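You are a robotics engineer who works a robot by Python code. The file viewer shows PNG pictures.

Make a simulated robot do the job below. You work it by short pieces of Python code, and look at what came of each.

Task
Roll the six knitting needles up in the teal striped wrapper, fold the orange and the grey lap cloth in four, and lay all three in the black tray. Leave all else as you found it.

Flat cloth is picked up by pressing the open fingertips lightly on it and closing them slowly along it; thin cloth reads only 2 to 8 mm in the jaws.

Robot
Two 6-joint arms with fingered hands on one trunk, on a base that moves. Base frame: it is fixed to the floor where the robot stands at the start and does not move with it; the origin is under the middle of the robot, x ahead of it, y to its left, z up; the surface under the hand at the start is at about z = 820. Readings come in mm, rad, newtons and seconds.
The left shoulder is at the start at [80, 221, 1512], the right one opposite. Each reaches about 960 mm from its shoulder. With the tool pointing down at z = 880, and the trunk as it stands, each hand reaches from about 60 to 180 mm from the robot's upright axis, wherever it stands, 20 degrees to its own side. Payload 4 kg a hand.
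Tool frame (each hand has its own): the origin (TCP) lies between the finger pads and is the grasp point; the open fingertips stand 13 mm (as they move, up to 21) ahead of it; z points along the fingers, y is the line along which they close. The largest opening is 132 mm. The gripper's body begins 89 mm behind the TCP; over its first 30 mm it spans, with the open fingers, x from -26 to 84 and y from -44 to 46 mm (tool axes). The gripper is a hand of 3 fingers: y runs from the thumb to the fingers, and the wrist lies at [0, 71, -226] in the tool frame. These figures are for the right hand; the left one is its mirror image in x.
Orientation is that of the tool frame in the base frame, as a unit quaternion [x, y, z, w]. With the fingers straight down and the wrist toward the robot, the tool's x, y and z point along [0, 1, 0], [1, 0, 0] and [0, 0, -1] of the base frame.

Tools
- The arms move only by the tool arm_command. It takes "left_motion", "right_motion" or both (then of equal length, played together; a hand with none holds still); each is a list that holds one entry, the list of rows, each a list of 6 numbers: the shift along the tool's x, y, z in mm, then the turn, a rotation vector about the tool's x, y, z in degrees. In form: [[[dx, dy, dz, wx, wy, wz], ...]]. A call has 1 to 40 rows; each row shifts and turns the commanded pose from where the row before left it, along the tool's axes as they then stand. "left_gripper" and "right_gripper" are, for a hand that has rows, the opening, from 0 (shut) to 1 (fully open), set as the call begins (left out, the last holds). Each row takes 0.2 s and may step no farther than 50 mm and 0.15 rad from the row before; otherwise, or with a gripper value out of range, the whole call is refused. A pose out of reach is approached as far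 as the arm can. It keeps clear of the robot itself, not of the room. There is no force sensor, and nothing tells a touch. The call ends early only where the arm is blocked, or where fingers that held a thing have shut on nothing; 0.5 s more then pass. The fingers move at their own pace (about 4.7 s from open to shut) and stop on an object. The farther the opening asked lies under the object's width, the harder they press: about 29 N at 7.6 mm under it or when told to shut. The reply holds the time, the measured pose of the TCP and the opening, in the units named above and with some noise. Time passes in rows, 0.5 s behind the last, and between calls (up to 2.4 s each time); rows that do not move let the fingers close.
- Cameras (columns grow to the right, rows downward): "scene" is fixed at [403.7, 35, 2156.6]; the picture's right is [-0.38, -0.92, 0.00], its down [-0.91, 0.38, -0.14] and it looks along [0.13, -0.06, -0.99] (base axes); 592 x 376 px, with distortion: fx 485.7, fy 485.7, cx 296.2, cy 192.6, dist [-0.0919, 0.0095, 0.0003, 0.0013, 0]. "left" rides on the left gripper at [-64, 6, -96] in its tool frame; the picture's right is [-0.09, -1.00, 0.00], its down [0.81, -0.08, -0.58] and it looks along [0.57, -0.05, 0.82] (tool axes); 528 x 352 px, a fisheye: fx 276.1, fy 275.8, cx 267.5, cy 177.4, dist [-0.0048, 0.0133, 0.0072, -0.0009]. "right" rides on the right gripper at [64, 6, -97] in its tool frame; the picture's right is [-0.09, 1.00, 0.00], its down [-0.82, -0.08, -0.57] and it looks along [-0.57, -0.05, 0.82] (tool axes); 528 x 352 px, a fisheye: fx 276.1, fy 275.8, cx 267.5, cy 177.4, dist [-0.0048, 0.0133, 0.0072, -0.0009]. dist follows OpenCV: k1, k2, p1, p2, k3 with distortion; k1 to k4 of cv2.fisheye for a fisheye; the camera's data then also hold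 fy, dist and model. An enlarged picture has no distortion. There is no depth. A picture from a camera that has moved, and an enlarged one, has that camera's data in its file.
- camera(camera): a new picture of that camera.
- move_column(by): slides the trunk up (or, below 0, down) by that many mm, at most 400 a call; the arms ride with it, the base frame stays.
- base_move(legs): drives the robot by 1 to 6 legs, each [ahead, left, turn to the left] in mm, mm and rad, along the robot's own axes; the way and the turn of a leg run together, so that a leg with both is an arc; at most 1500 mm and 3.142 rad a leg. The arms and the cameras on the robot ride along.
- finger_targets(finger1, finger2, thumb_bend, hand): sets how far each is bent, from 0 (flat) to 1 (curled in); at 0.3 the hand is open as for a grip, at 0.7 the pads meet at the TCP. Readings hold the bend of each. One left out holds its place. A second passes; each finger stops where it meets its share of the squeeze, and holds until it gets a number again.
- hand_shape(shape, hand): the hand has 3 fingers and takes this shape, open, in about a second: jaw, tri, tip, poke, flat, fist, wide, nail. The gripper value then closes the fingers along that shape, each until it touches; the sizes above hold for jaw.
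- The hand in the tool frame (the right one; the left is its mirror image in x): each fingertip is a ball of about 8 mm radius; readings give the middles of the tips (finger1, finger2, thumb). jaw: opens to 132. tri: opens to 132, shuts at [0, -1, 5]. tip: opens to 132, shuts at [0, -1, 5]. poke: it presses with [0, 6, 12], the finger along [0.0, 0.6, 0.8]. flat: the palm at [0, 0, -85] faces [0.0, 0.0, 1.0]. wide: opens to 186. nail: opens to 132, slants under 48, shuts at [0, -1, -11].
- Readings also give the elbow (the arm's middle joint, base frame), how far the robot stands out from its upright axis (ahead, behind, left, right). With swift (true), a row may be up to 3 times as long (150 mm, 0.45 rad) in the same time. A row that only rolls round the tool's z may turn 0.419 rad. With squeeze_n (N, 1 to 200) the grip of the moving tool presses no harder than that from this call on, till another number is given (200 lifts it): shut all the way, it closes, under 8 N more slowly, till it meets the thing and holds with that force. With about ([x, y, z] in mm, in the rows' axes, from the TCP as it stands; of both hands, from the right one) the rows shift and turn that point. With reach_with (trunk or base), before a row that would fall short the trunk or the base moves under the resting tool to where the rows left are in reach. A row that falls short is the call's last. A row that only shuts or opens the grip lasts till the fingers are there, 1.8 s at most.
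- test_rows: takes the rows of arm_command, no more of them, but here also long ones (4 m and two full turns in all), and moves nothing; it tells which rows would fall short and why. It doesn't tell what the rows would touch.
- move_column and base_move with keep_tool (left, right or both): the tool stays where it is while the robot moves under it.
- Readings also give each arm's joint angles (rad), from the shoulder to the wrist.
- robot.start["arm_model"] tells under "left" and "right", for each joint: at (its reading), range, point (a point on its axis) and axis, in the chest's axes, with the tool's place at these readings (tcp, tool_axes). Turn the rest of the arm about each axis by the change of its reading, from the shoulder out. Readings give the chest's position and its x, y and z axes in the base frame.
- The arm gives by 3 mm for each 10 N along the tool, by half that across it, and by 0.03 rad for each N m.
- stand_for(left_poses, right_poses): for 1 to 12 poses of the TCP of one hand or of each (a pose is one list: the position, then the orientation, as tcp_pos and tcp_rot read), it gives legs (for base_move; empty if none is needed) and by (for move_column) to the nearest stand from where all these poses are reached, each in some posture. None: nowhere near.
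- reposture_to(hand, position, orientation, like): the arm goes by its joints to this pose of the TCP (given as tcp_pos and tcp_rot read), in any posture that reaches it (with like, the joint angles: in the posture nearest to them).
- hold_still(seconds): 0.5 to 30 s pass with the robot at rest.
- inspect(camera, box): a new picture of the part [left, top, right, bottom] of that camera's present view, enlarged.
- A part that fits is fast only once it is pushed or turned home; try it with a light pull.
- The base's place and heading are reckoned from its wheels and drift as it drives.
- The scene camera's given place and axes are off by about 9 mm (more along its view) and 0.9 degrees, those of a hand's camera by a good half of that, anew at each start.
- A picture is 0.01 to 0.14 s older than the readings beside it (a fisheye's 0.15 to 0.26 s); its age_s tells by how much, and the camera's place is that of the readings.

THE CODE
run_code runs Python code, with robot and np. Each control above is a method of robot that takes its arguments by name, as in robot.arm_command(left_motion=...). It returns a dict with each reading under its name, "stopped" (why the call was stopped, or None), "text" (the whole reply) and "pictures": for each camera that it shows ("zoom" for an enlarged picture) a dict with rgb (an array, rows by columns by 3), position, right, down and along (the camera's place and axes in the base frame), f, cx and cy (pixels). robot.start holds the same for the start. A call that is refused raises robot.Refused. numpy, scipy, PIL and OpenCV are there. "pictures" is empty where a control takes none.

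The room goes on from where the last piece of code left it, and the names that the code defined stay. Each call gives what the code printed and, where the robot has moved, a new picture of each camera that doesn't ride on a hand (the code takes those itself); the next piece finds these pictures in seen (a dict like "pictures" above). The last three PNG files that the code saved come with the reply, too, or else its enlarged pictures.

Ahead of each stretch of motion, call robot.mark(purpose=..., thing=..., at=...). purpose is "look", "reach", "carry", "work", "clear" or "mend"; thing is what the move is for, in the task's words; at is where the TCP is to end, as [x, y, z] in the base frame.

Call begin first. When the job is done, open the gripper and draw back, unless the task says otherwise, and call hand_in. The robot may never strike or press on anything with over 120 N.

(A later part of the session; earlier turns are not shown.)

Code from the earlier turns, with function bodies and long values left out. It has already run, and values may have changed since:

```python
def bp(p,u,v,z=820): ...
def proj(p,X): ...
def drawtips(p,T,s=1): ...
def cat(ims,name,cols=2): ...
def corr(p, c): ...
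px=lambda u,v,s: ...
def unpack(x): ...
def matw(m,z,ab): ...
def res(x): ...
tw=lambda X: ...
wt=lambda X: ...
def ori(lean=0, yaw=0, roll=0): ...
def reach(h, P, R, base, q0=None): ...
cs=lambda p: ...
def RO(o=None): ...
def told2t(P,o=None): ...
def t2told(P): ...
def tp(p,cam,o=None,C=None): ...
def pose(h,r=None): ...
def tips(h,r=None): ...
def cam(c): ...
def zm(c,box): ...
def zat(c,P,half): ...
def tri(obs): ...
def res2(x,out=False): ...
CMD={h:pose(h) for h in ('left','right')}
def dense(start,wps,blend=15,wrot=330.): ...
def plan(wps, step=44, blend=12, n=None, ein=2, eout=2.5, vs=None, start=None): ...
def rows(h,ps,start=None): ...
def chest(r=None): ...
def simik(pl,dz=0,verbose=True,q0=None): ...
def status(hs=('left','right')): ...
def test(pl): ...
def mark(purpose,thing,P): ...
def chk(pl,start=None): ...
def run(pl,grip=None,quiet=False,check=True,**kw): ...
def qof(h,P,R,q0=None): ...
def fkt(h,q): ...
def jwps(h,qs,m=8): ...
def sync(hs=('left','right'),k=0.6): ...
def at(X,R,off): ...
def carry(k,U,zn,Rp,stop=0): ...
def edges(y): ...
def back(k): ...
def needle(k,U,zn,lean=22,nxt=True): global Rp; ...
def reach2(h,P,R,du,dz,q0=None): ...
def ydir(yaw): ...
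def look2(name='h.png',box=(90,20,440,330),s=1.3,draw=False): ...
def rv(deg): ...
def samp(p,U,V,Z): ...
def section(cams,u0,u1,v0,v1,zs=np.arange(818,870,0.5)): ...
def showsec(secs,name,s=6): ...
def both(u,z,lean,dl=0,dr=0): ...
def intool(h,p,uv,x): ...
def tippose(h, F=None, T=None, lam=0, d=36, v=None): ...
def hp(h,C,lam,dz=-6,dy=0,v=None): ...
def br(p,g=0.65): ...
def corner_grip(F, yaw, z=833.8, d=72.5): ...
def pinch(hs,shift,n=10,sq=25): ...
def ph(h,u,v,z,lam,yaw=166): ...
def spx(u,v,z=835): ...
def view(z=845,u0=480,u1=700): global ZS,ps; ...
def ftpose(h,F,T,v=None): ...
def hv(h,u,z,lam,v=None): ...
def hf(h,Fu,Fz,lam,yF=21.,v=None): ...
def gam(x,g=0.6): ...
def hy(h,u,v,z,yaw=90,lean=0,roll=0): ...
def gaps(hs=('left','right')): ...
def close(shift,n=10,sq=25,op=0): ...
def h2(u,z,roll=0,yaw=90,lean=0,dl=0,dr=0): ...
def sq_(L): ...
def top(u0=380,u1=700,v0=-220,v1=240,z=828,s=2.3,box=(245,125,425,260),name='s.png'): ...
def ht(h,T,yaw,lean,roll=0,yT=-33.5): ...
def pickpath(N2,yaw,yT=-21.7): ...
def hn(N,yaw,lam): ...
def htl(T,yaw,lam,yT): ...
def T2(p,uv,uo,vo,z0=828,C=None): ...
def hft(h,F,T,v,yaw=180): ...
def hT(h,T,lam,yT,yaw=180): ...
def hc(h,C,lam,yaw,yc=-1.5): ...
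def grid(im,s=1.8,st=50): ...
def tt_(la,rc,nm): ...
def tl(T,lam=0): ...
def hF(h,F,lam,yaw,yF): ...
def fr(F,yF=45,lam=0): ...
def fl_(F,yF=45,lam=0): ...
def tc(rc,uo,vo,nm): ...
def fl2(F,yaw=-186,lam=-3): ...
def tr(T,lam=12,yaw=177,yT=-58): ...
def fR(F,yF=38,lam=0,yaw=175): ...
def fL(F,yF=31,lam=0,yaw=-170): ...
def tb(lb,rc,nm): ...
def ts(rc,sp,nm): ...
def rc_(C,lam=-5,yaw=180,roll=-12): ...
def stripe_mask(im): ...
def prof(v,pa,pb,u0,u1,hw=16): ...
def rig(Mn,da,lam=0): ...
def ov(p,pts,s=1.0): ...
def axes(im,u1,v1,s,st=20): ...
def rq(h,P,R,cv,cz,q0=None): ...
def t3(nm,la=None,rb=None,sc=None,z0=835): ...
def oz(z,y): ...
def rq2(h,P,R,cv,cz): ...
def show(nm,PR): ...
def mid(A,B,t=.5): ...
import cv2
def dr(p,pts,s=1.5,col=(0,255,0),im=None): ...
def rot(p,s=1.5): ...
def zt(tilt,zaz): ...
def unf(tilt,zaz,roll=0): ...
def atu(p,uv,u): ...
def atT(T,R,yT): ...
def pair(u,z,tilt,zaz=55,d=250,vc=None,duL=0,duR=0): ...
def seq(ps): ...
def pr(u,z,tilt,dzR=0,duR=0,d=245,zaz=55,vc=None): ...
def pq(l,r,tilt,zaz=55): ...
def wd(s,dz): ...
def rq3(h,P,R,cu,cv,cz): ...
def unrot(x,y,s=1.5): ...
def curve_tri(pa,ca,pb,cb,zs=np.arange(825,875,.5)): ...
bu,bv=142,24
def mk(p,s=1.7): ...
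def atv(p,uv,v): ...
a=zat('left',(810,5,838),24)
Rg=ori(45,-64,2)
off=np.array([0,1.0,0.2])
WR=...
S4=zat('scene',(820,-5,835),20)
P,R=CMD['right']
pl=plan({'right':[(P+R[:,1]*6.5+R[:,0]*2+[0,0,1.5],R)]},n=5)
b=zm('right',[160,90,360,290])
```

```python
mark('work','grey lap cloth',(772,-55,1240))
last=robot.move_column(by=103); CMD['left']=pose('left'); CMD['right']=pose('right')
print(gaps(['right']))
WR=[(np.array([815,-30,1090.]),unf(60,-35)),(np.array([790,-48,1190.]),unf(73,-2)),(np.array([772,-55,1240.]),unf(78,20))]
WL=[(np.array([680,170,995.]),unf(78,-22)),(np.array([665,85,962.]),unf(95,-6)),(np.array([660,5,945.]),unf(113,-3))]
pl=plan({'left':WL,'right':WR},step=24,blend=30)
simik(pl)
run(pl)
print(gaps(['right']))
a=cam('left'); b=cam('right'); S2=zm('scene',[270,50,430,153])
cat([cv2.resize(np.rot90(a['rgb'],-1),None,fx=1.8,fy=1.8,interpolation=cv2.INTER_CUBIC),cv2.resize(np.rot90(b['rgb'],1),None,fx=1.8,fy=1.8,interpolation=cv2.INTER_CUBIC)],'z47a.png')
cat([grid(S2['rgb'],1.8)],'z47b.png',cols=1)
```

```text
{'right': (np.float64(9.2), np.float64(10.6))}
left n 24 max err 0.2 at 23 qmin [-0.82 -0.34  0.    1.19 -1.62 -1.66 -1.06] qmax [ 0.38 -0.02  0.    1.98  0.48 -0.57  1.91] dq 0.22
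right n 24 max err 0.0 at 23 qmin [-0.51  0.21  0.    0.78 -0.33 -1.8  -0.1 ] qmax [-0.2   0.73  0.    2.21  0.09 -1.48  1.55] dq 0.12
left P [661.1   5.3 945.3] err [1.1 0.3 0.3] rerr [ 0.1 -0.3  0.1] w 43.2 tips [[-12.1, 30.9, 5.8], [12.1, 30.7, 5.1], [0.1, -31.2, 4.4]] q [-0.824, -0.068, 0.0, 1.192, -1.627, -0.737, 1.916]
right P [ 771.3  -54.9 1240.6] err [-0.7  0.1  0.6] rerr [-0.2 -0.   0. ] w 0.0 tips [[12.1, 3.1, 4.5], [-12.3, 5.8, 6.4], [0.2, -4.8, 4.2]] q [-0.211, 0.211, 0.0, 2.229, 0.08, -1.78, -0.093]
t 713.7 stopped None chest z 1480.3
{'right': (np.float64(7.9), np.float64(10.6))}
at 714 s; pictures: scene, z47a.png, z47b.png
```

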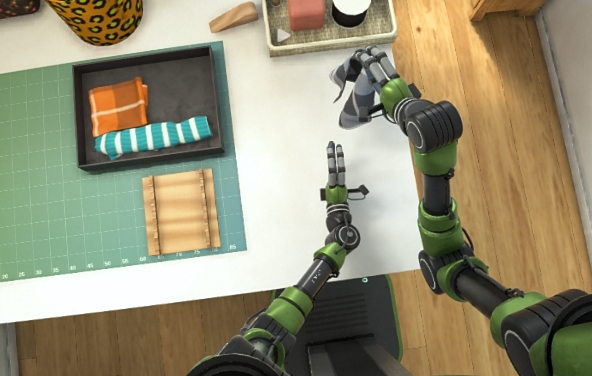

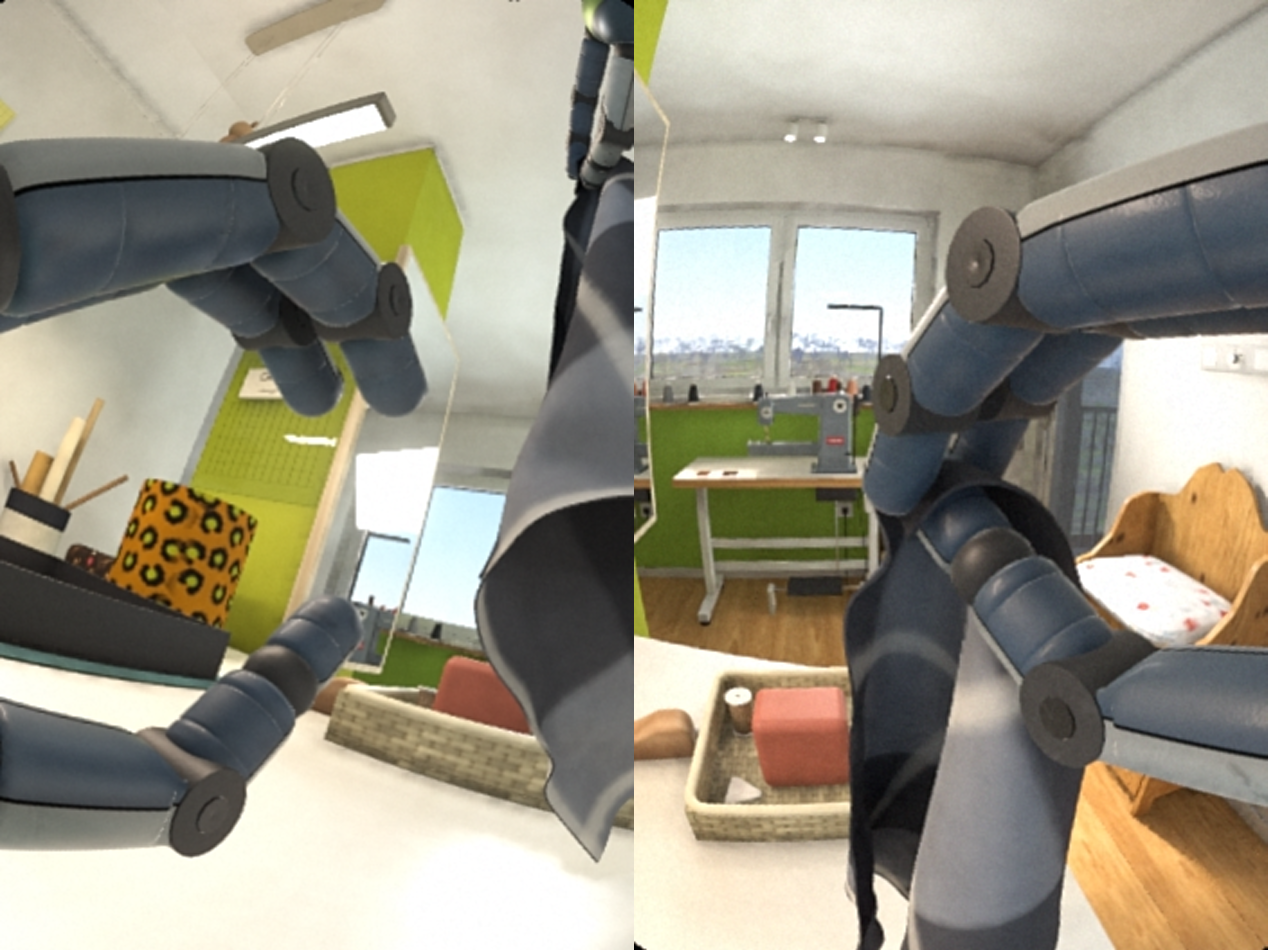

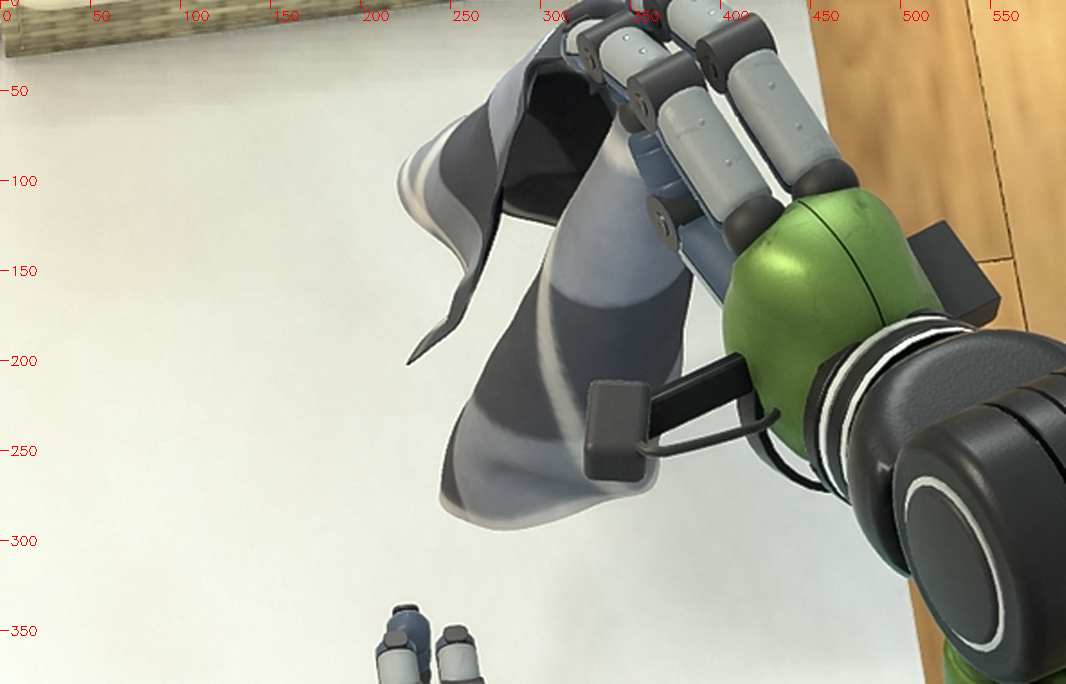

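```python
g=zm('right',[200,110,340,250]); b=zm('right',[0,70,110,180]); S2=zat('scene',(760,-30,965),26); a=zm('left',[230,0,400,110])
cat([cv2.resize(np.rot90(g['rgb'],1),None,fx=1.5,fy=1.5),grid(b['rgb'],1.5)],'z48a.png')
cat([grid(S2['rgb'],1.5),grid(a['rgb'],1.5)],'z48b.png')
print([bp(zm('scene',[270,50,430,153]),227,202,z) for z in (950,975)])
```

```text
[array([777.32,  -8.12, 950.  ]), array([769.02,  -5.01, 975.  ])]
at 717 s; pictures: z48a.png, z48b.png
```

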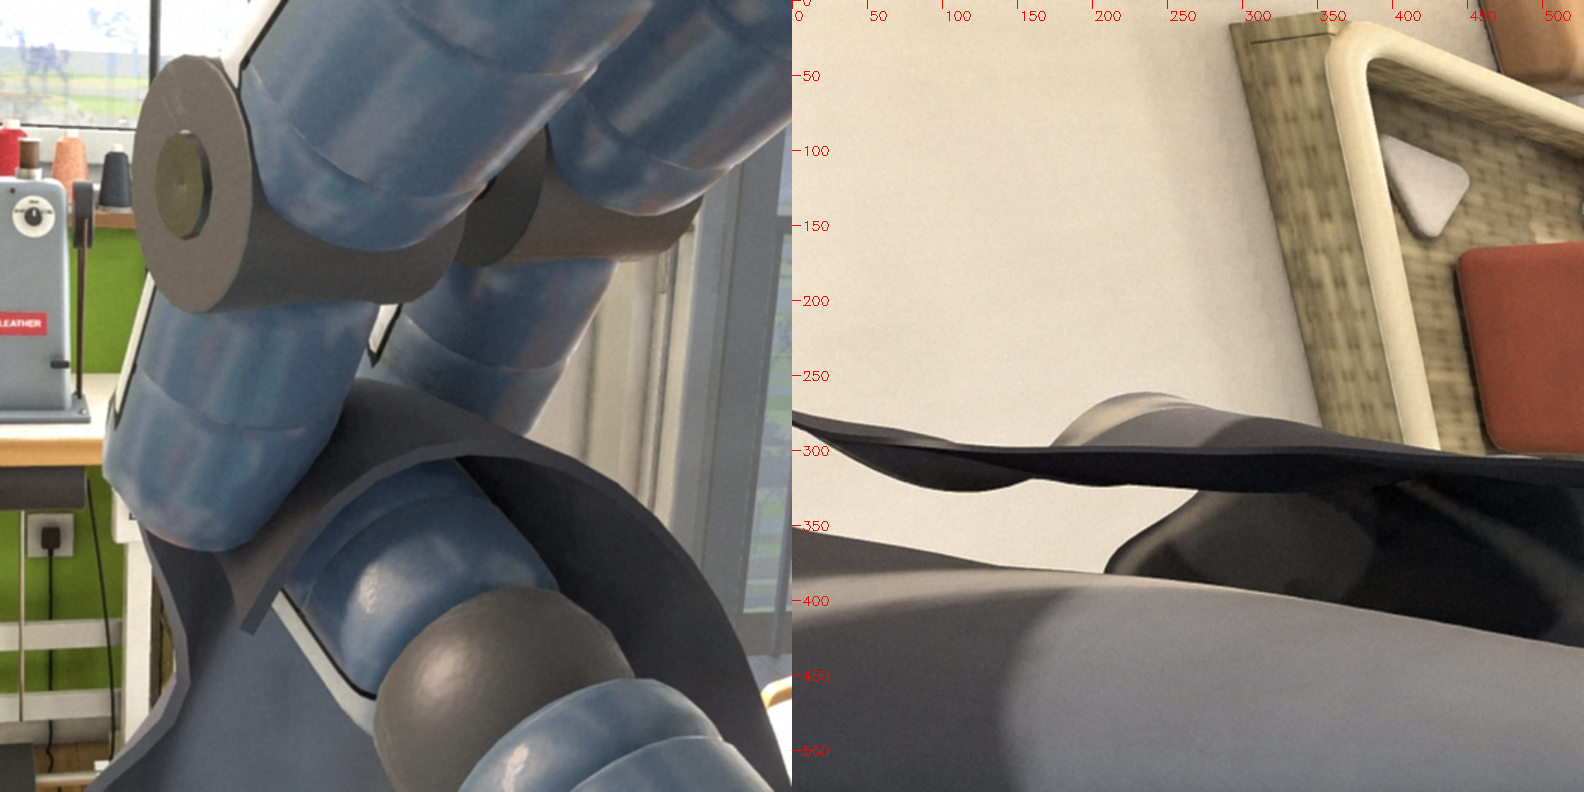

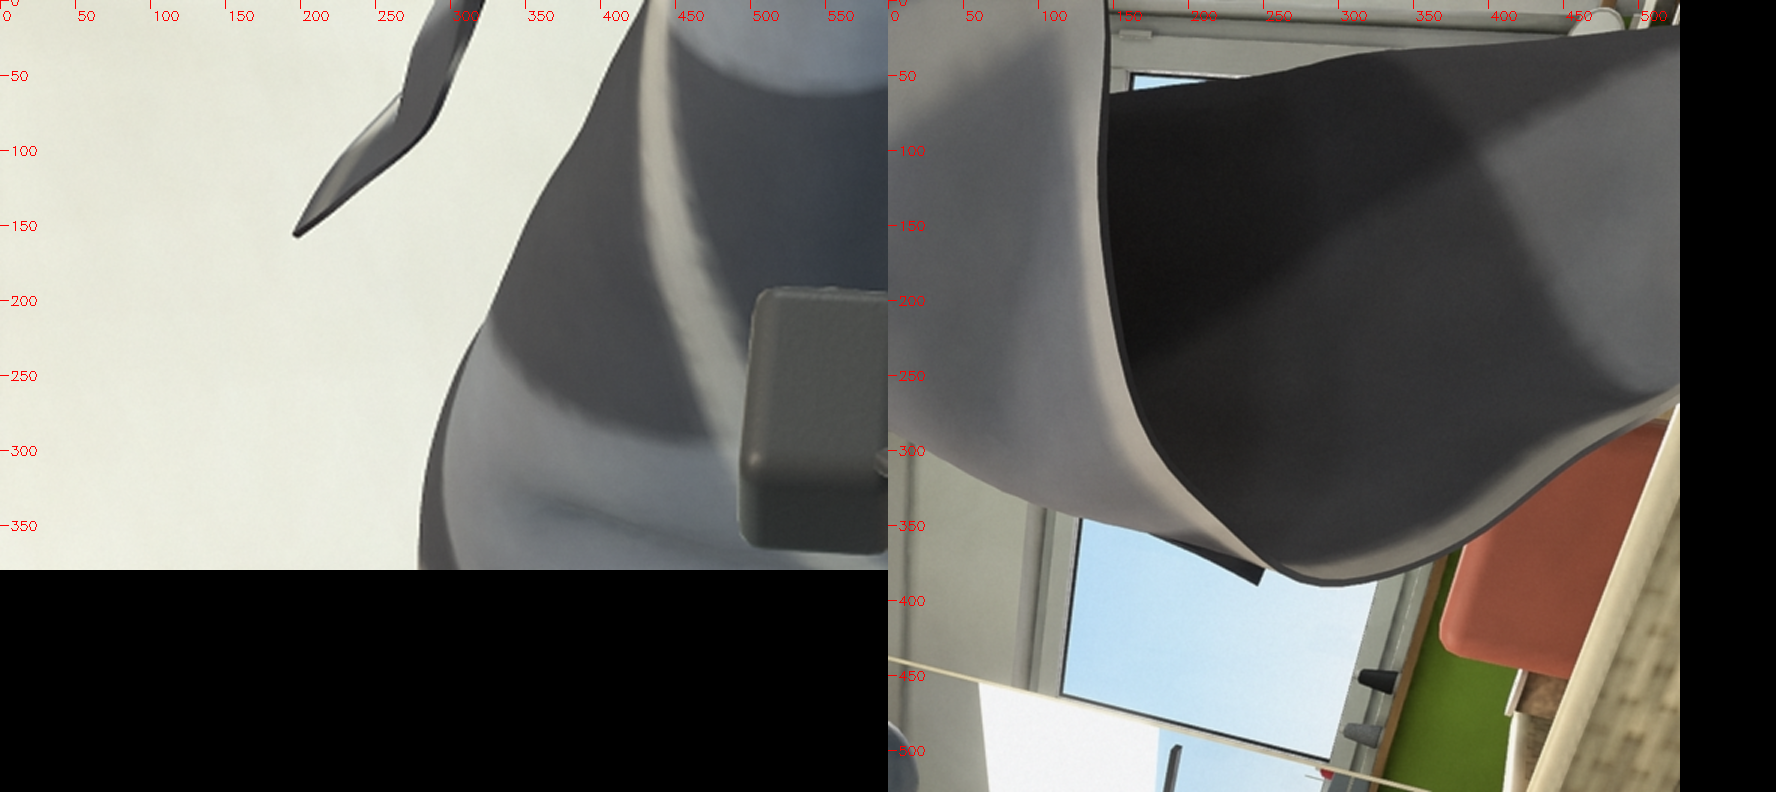

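```python
C,res=tri([(a,(247,389)),(S2,(197,156))]); print('corner',C,res)
for uv,z in (((268,62),C[2]-8),((285,85),C[2]+70),((320,0),C[2]+130),((290,0),C[2]-15)): print(uv,bp(S2,*uv,z))
print('lobe',[bp(S2,*uv,z) for uv,z in (((280,370),935),((325,215),920),((385,85),900))])
print('edge B up',atu(a,(175,357),C[0]+2))
for az in (-45,-60):
  for dn in (10,25):
    z=zt(90-dn,az); y=(np.cos(np.radians(az+90)),np.sin(np.radians(az+90)),0)
    R=oz(z,y); print(az,dn,R[:,0],rq3('left',C+[8,-14,15],R,bu,bv,1480),rq3('left',C+[-25,35,25],R,bu,bv,1480))
```

```text
corner [775.82  -9.77 959.24] [np.float64(0.218814082802282), np.float64(0.6078168966728201)]
(268, 62) [798.3  -29.54 951.24]
(285, 85) [ 765.47  -21.27 1029.24]
(320, 0) [ 761.62  -22.28 1089.24]
(290, 0) [814.82 -37.78 944.24]
lobe [array([730.57, -23.62, 935.  ]), array([770.54, -41.65, 920.  ]), array([806.81, -63.63, 900.  ])]
edge B up [777.82 -14.63 983.72]
-45 10 [-0.12  0.12 -0.98] (np.float64(0.1), array([-0.13,  0.28,  0.  ,  1.04,  1.49, -1.33, -0.1 ])) (np.float64(0.2), array([-0.03,  0.16,  0.  ,  1.25,  1.46, -1.44, -0.04]))
-45 25 [-0.3   0.3  -0.91] (np.float64(0.0), array([-0.15,  0.28,  0.  ,  1.22,  1.25, -1.37,  0.29])) (np.float64(0.0), array([-0.06,  0.16,  0.  ,  1.41,  1.24, -1.48,  0.32]))
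-60 10 [-0.09  0.15 -0.98] (np.float64(0.0), array([-0.08,  0.5 ,  0.  ,  0.7 ,  1.41, -1.62, -0.26])) (np.float64(0.1), array([ 0.02,  0.34,  0.  ,  0.99,  1.39, -1.73, -0.15]))
-60 25 [-0.21  0.37 -0.91] (np.float64(0.1), array([-0.11,  0.45,  0.  ,  0.96,  1.23, -1.63,  0.11])) (np.float64(0.0), array([-0.01,  0.32,  0.  ,  1.19,  1.22, -1.75,  0.17]))
at 717 s; pictures: none, as the robot has not moved
```

```python
def sidep(az,dn,roll):
    return unf(90-dn,az,roll)
for r in (90,-90): print(r,sidep(-63,10,r)[:,1])
sg=90 if sidep(-63,10,90)[0,1]>0 else -90
RS=sidep(-63,10,sg)
WL=[(np.array([680,40,968.]),sidep(-12,8,sg*0.25)),(np.array([728,42,980.]),sidep(-40,14,sg*0.65)),atT((749,-2,977),RS,-22)]
pl=plan({'left':WL},step=30,blend=15)
simik(pl)
mark('reach','grey lap cloth',(788,-25,977))
run(pl,{'left':27})
a=zat('left',(785,-20,972),90); S2=zat('scene',(775,-15,970),26)
cat([grid(a['rgb'],1.6),grid(S2['rgb'],1.5)],'z49.png')
print(tips('left'),gaps(['right']))
```

```text
90 [-0.89 -0.45  0.  ]
-90 [0.89 0.45 0.  ]
left n 25 max err 0.1 at 24 qmin [-0.81 -0.24  0.    0.77 -1.58 -1.75 -0.25] qmax [ 0.    0.47  0.    1.79  1.37 -0.53  1.88] dq 0.27
left P [768.2  12.  978.3] err [1.4 0.6 0.6] rerr [-0.  -0.2 -0. ] w 27.0 tips [[-12.3, 20.9, 4.5], [12.2, 21.4, 4.9], [-0.2, -23.2, 4.1]] q [0.002, 0.442, 0.0, 0.826, 1.368, -1.752, -0.232]
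t 722.8 stopped None chest z 1480.3
[[789.73  15.69 989.71]
 [788.51  19.35 965.5 ]
 [749.35  -2.11 977.72]] {'right': (np.float64(7.9), np.float64(10.6))}
at 723 s; pictures: scene, z49.png
```

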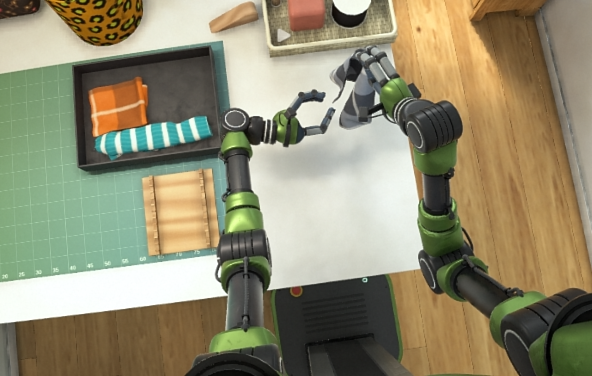

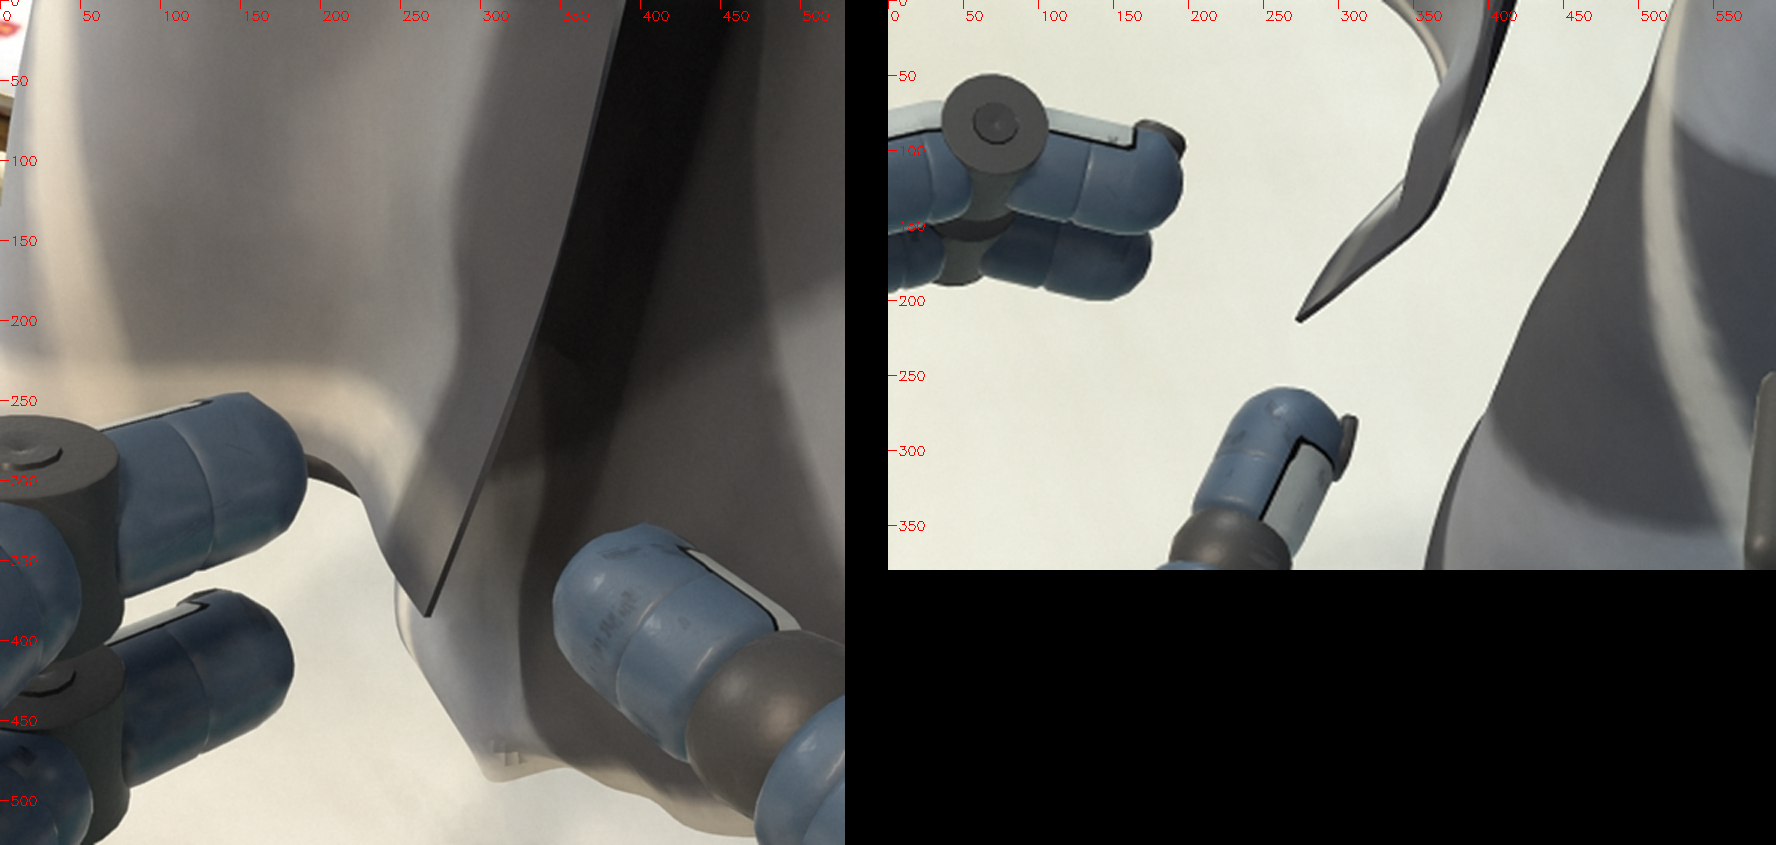

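```python
print('corner',tri([(a,(267,385)),(S2,(273,213))]))
print('bend',tri([(a,(225,310)),(S2,(342,120))]))
print('thumb in scene',bp(S2,266,296,977.7),tips('left')[2])
for o in curve_tri(a,[(290,330),(320,255),(355,140)],S2,[(273,213),(320,178),(358,148),(385,85),(412,0)],np.arange(950,1080,.5)): print('edge B',o)
```

```text
corner (array([775.64,  -8.62, 957.85]), [np.float64(0.22610578394163003), np.float64(0.6280716220597418)])
bend (array([795.66, -27.71, 956.44]), [np.float64(0.2761184478370651), np.float64(0.7669956884365602)])
thumb in scene [750.88  -1.77 977.7 ] [749.35  -2.11 977.72]
edge B (array([773.1,  -9.7, 972.5]), np.float64(0.1))
edge B (array([771.6, -14. , 987.5]), np.float64(0.5))
edge B (array([ 772.2,  -22.6, 1005.5]), np.float64(0.3))
at 723 s; pictures: none, as the robot has not moved
```

```python
o_=np.array([-1.2,-0.5,-0.6])
WL=[atT(np.array((759,-19,977))+o_,RS,-23),atT(np.array((777.5,-33,977))+o_,RS,-23)]
pl=plan({'left':WL},n=6,blend=6)
run(pl,quiet=True)
a0=zat('left',(785,-24,975),90)
Wc=atT(np.array((780,-31,977))+o_,RS,-7)
pl=plan({'left':[Wc]},n=6,ein=0.5,eout=0.5)
pl['left']=list(pl['left'])+[pl['left'][-1]]*1
run(pl,{'left':0},squeeze_n=18)
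print(gaps(['left','right']))
a=zat('left',(785,-24,975),90)
cat([grid(a0['rgb'],1.6),grid(a['rgb'],1.6)],'z50.png')
print(np.linalg.norm(pose('left')[0]-pose('right')[0]))
```

```text
left P [784.  -24.7 978.1] err [0.8 0.1 1. ] rerr [ 0.1 -0.3 -0. ] w 0.0 tips [[-12.1, 4.8, 7.2], [11.9, 5.9, 6.3], [0.7, -5.8, 4.5]] q [-0.068, 0.52, 0.0, 0.696, 1.384, -1.677, -0.271]
t 727.2 stopped None chest z 1480.3
{'left': (np.float64(10.6), np.float64(11.7)), 'right': (np.float64(7.9), np.float64(10.6))}
264.4950283086619
at 728 s; pictures: scene, z50.png
```

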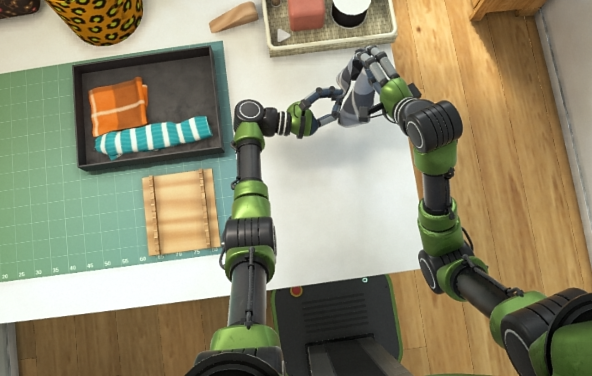

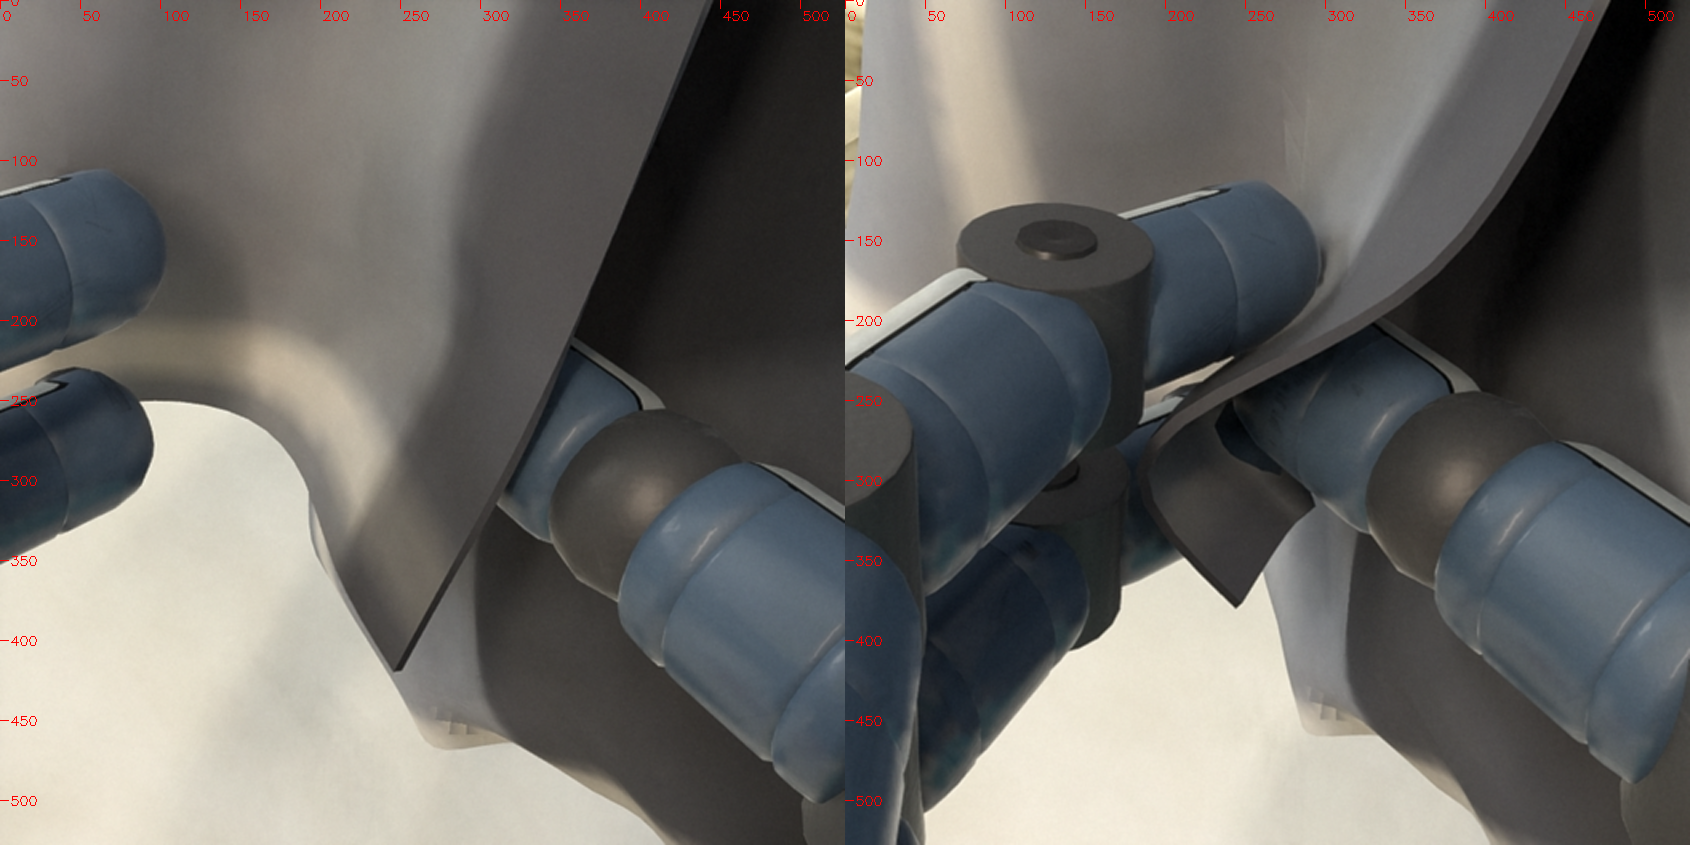

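```python
def two(l,Rl,r,Rr): return {'left':(np.array(l,float),Rl),'right':(np.array(r,float),Rr)}
ps=[two((755,60,1020),sidep(-45,10,-60),(745,-70,1238),unf(80,28)),
    two((700,120,1085),sidep(-30,10,-25),(695,-95,1222),unf(83,40)),
    two((635,149,1143),sidep(-22,10,-5),(636,-108,1180),unf(82,50)),
    two((580,152,1150),unf(80,-20),(582,-111,1150),unf(80,55))]
pl=plan(seq(ps),step=24,blend=30)
simik(pl)
print([round(float(np.linalg.norm(l[0]-r[0]))) for l,r in zip(pl['left'],pl['right'])])
mark('work','grey lap cloth',ps[-1]['right'][0])
run(pl)
print(gaps(['left','right']))
a=cam('left'); b=cam('right'); S2=zm('scene',[270,105,440,214])
cat([cv2.resize(np.rot90(a['rgb'],-1),None,fx=1.5,fy=1.5,interpolation=cv2.INTER_CUBIC),cv2.resize(np.rot90(b['rgb'],1),None,fx=1.5,fy=1.5,interpolation=cv2.INTER_CUBIC)],'z51a.png')
cat([grid(S2['rgb'],2)],'z51b.png',cols=1)
```

```text
left n 26 max err 0.2 at 25 qmin [-0.1  -0.52  0.    0.69  0.16 -1.67 -0.28] qmax [ 0.04  0.52  0.    2.57  1.38 -1.36 -0.19] dq 0.14
right n 26 max err 0.2 at 9 qmin [-0.2  -0.24  0.    2.21  0.09 -1.83 -0.99] qmax [ 0.32  0.21  0.    2.37  0.69 -1.74 -0.1 ] dq 0.06
[264, 261, 258, 255, 253, 253, 252, 252, 251, 250, 249, 248, 248, 248, 249, 251, 251, 251, 251, 252, 254, 257, 259, 261, 263, 263]
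left hand would fall short row 26 (row 26: joint 3 at its end (1 is at the shoulder); short by 6.0 mm and 0.0 rad; the last pose is in reach with the trunk moved by 50.0 mm; with reach_with the robot looks for a place from which the rows are in reach)
Traceback (most recent call last):
  File "code301", line 10, in <module>
    run(pl)
    ~~~^^^^
  File "code16", line 11, in run
    if check and not chk(pl): raise RuntimeError('would fall short')
                              ^^^^^^^^^^^^^^^^^^^^^^^^^^^^^^^^^^^^^^
RuntimeError: would fall short
at 728 s; pictures: scene
```

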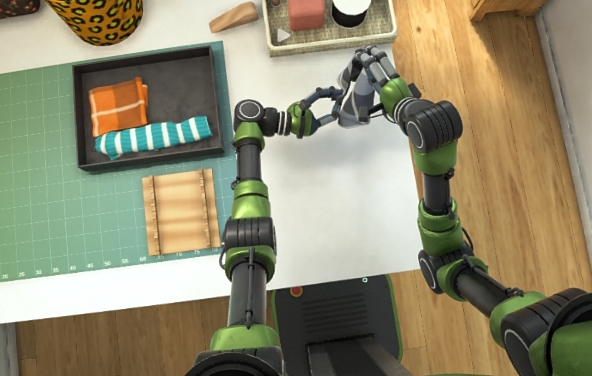

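```python
ps=[two((758,70,1020),sidep(-45,10,-60),(748,-58,1238),unf(80,28)),
    two((712,145,1085),sidep(-30,10,-25),(708,-68,1222),unf(83,40)),
    two((655,184,1143),sidep(-22,12,-5),(656,-72,1180),unf(82,50)),
    two((608,191,1150),unf(75,-20),(610,-72,1150),unf(80,55))]
pl=plan(seq(ps),step=24,blend=30)
simik(pl)
mark('work','grey lap cloth',ps[-1]['right'][0])
run(pl)
print(gaps(['left','right']))
a=cam('left'); b=cam('right'); S2=zm('scene',[250,105,420,214])
cat([cv2.resize(np.rot90(a['rgb'],-1),None,fx=1.5,fy=1.5,interpolation=cv2.INTER_CUBIC),cv2.resize(np.rot90(b['rgb'],1),None,fx=1.5,fy=1.5,interpolation=cv2.INTER_CUBIC)],'z51a.png')
cat([grid(S2['rgb'],2)],'z51b.png',cols=1)
```

```text
left n 26 max err 0.0 at 0 qmin [-0.06 -0.37  0.    0.69  0.25 -1.67 -0.36] qmax [ 0.11  0.52  0.    2.53  1.38 -1.49 -0.2 ] dq 0.14
right n 26 max err 0.2 at 15 qmin [-0.2  -0.18  0.    2.21  0.09 -1.77 -0.87] qmax [ 0.16  0.21  0.    2.33  0.63 -1.71 -0.1 ] dq 0.05
left P [ 607.5  190.4 1151.1] err [-0.5 -0.6  1.1] rerr [-0.  -0.5  0.1] w 0.0 tips [[-12.5, 3.3, 5.9], [12.4, 4.8, 6.2], [-0.2, -3.1, 4.3]] q [0.086, -0.384, 0.0, 2.543, 0.243, -1.581, -0.358]
right P [ 609.6  -72.5 1150.8] err [-0.4 -0.5  0.8] rerr [-0.2 -0.  -0.1] w 0.0 tips [[12.1, 3.1, 4.5], [-12.3, 5.8, 6.4], [0.2, -4.8, 4.2]] q [0.159, -0.19, 0.0, 2.342, 0.623, -1.754, -0.873]
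t 734.9 stopped None chest z 1480.3
{'left': (np.float64(6.4), np.float64(7.9)), 'right': (np.float64(7.9), np.float64(10.6))}
at 735 s; pictures: scene, z51a.png, z51b.png
```

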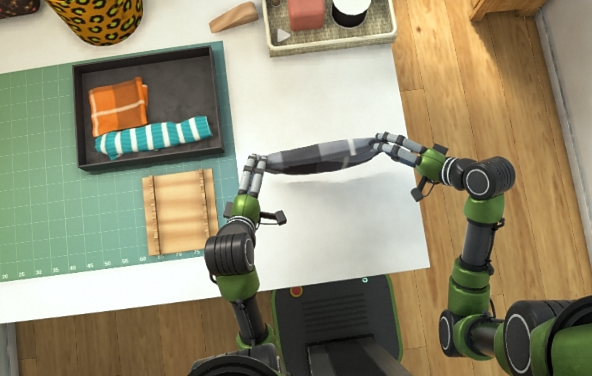

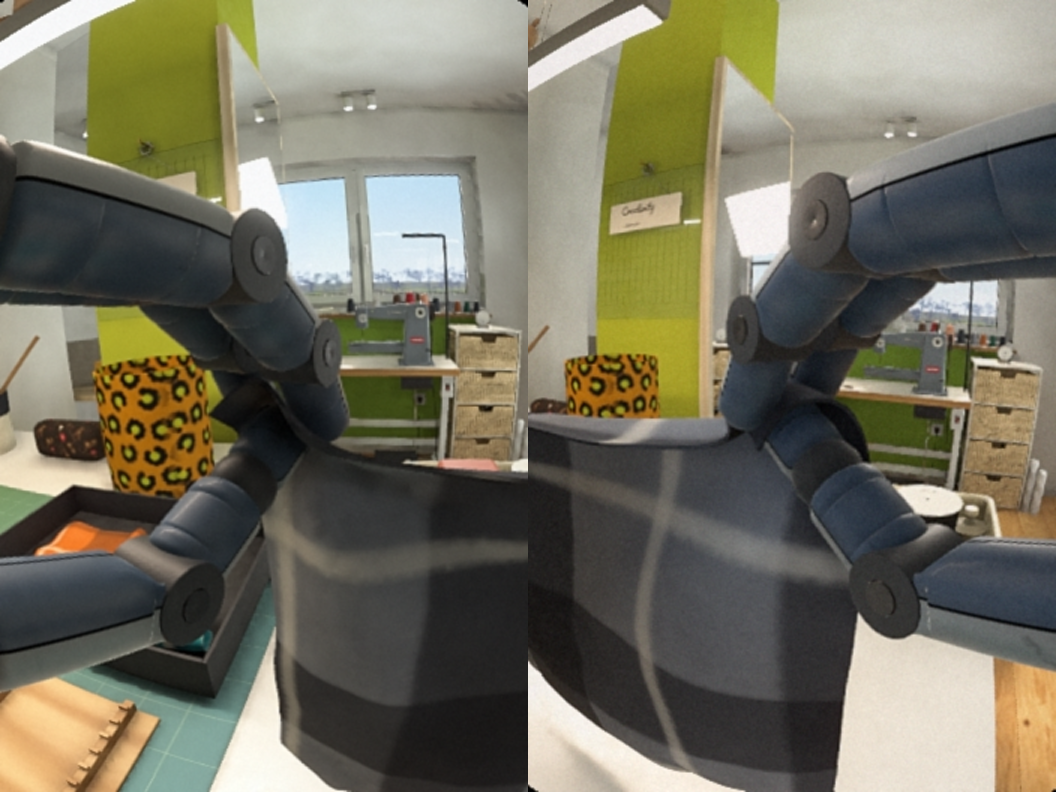

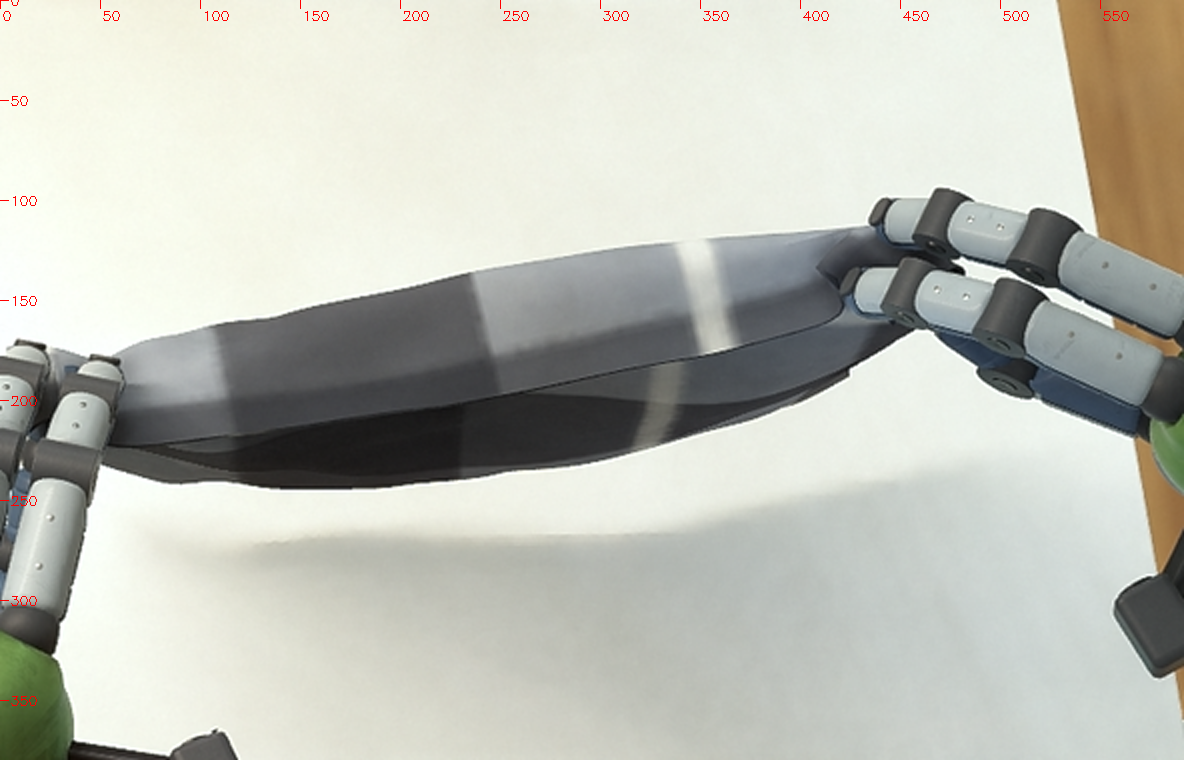

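```python
E1,res=tri([(b,(13.7,104.7)),(S2,(323,224))]); print(E1,res)
BL=atu(a,(495,351-188),625); print('BL',BL)
zb=E1[2]
assert 835<zb<900
z0=1150-(zb-822)   # hand height at which the edge touches
def g(u,z,t): return two((u,189,z),unf(min(t,73),-22),(u+2,-70,z),unf(t,55))
ps=[g(612,z0+8,78),g(650,z0-16,75),g(735,z0-106,68),g(785,z0-162,62)]
pl=plan(seq(ps),step=17,blend=15)
simik(pl)
run(pl)
print(gaps(['left','right']))
top(540,880,-140,260,824,2.8,box=(235,85,410,205))
```

```text
[604.2  -13.88 920.02] [np.float64(1.8269899260549167), np.float64(5.074972016818974)]
BL [625.   200.56 944.38]
Traceback (most recent call last):
  File "code303", line 4, in <module>
    assert 835<zb<900
           ^^^^^^^^^^
AssertionError
at 735 s; pictures: none, as the robot has not moved
```

```python
a=zm('left',[400,50,528,200]); b=zm('right',[0,0,150,215])
print(a['rgb'].shape,b['rgb'].shape)
cat([grid(a['rgb'],1.6),grid(b['rgb'],1.6)],'z52.png')
```

```text
(528, 528, 3) (528, 528, 3)
at 735 s; pictures: z52.png
```

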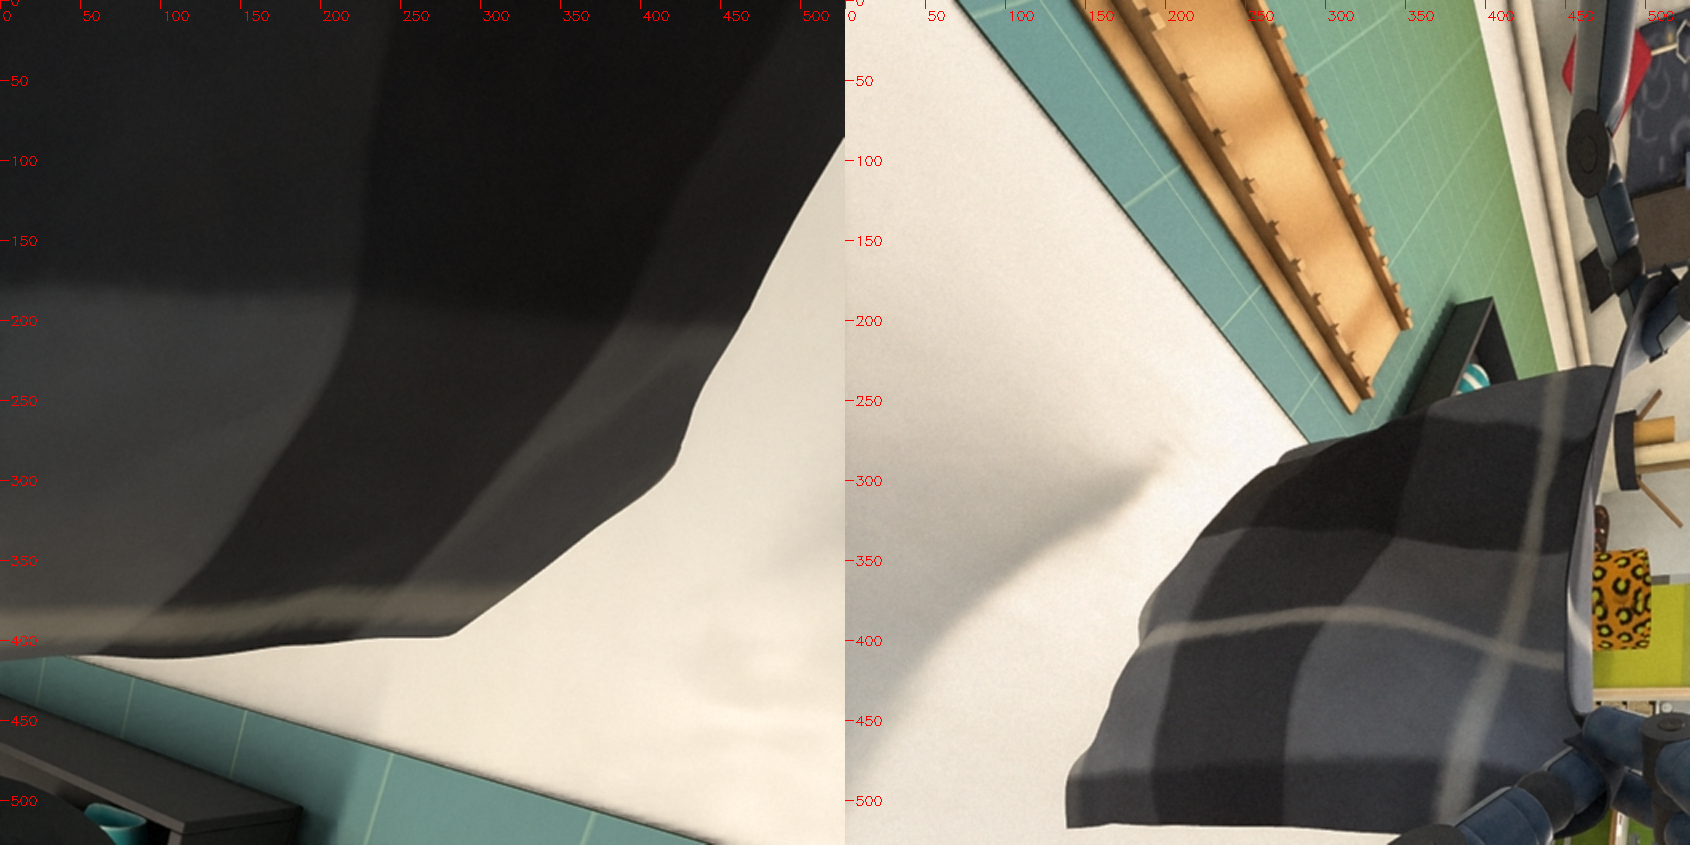

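```python
print('BL',tri([(a,(283,397)),(b,(290,277))]))
print('band x edge',tri([(a,(457,207)),(b,(262,291))]))
print('band corner',tri([(a,(222,183)),(b,(357,281))]),tri([(a,(392,198)),(b,(272,288))]))
print('BR',tri([(b,(138,517)),(S2,(425,187))]))
print('line end',tri([(b,(184,403)),(S2,(323,224))]))
ca=[(283,397),(340,355),(415,297),(440,238),(480,165),(525,88)]
cb=[(290,277),(275,284),(262,291),(240,308),(220,335),(200,362),(184,395)]
for o in curve_tri(a,ca,b,cb,np.arange(830,1000,1.)): print(o)
def atuu(p,uv): return [np.round(atu(p,uv,u),0) for u in (600,610,620,630)]
print(atuu(a,(283,397))); print(atuu(b,(138,517))); print(atuu(b,(184,403)))
```

```text
BL (array([651.23, 211.93, 876.5 ]), [np.float64(11.24695191600001), np.float64(11.246951916000024)])
band x edge (array([620.01, 138.68, 896.23]), [np.float64(2.2994099842527804), np.float64(2.2994099842527254)])
band corner (array([ 621.1 ,  136.25, 1008.44]), [np.float64(0.21771121708223581), np.float64(0.21771121708225705)]) (array([621.63, 135.61, 916.51]), [np.float64(6.984740994050581), np.float64(6.984740994050568)])
BR (array([ 633.22, -102.17,  878.48]), [np.float64(0.9354352310068896), np.float64(2.598431197241342)])
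line end (array([607.95, -15.6 , 913.98]), [np.float64(0.8451027841902775), np.float64(2.3475077338618573)])
(array([657.3, 211.7, 889. ]), np.float64(25.5))
(array([639. , 190.6, 898. ]), np.float64(11.2))
(array([625.7, 168.2, 895. ]), np.float64(0.2))
(array([618.1, 149.1, 910. ]), np.float64(0.1))
(array([611.6, 128.8, 918. ]), np.float64(0.2))
(array([606.1, 110.2, 923. ]), np.float64(0.2))
[array([600., 194., 998.]), array([610., 197., 979.]), array([620., 200., 960.]), array([630., 203., 941.])]
[array([ 600., -104.,  955.]), array([ 610., -103.,  931.]), array([ 620., -102.,  908.]), array([ 630., -102.,  884.])]
[array([600., -22., 932.]), array([610., -13., 907.]), array([620.,  -3., 881.]), array([630.,   6., 855.])]
at 735 s; pictures: none, as the robot has not moved
```

```python
z0=1082
def g(u,z,t): return two((u,189,z),unf(min(t,73),-22),(u+2,-70,z),unf(t,55))
ps=[g(612,z0+6,78),g(650,z0-18,75),g(728,z0-100,68),g(778,z0-154,62)]
pl=plan(seq(ps),step=17,blend=15)
simik(pl)
run(pl)
print(gaps(['left','right']))
top(560,880,-140,260,824,2.8,box=(235,85,410,205))
```

```text
left n 20 max err 0.2 at 8 qmin [ 0.03 -0.39  0.    1.56  0.16 -1.59 -0.44] qmax [ 0.1   0.08  0.    2.52  0.26 -1.29 -0.37] dq 0.07
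right n 20 max err 0.2 at 5 qmin [ 0.01 -0.21  0.    1.35  0.32 -1.74 -1.  ] qmax [ 0.15  0.24  0.    2.31  0.62 -1.38 -0.88] dq 0.07
left P [778.6 189.6 929.7] err [0.6 0.6 1.7] rerr [ 0.  -0.4 -0. ] w 0.0 tips [[-12.5, 3.3, 5.9], [12.4, 4.8, 6.2], [-0.2, -3.1, 4.3]] q [0.026, 0.058, 0.0, 1.595, 0.157, -1.292, -0.429]
right P [779.1 -70.3 929. ] err [-0.9 -0.3  1. ] rerr [-0.2 -0.1 -0.1] w 0.0 tips [[12.1, 3.1, 4.5], [-12.3, 5.8, 6.4], [-0.2, -3.7, 4.0]] q [0.01, 0.222, 0.0, 1.389, 0.316, -1.391, -0.993]
t 739.7 stopped None chest z 1480.3
{'left': (np.float64(6.4), np.float64(7.9)), 'right': (np.float64(6.8), np.float64(9.5))}
at 740 s; pictures: scene, s.png
```

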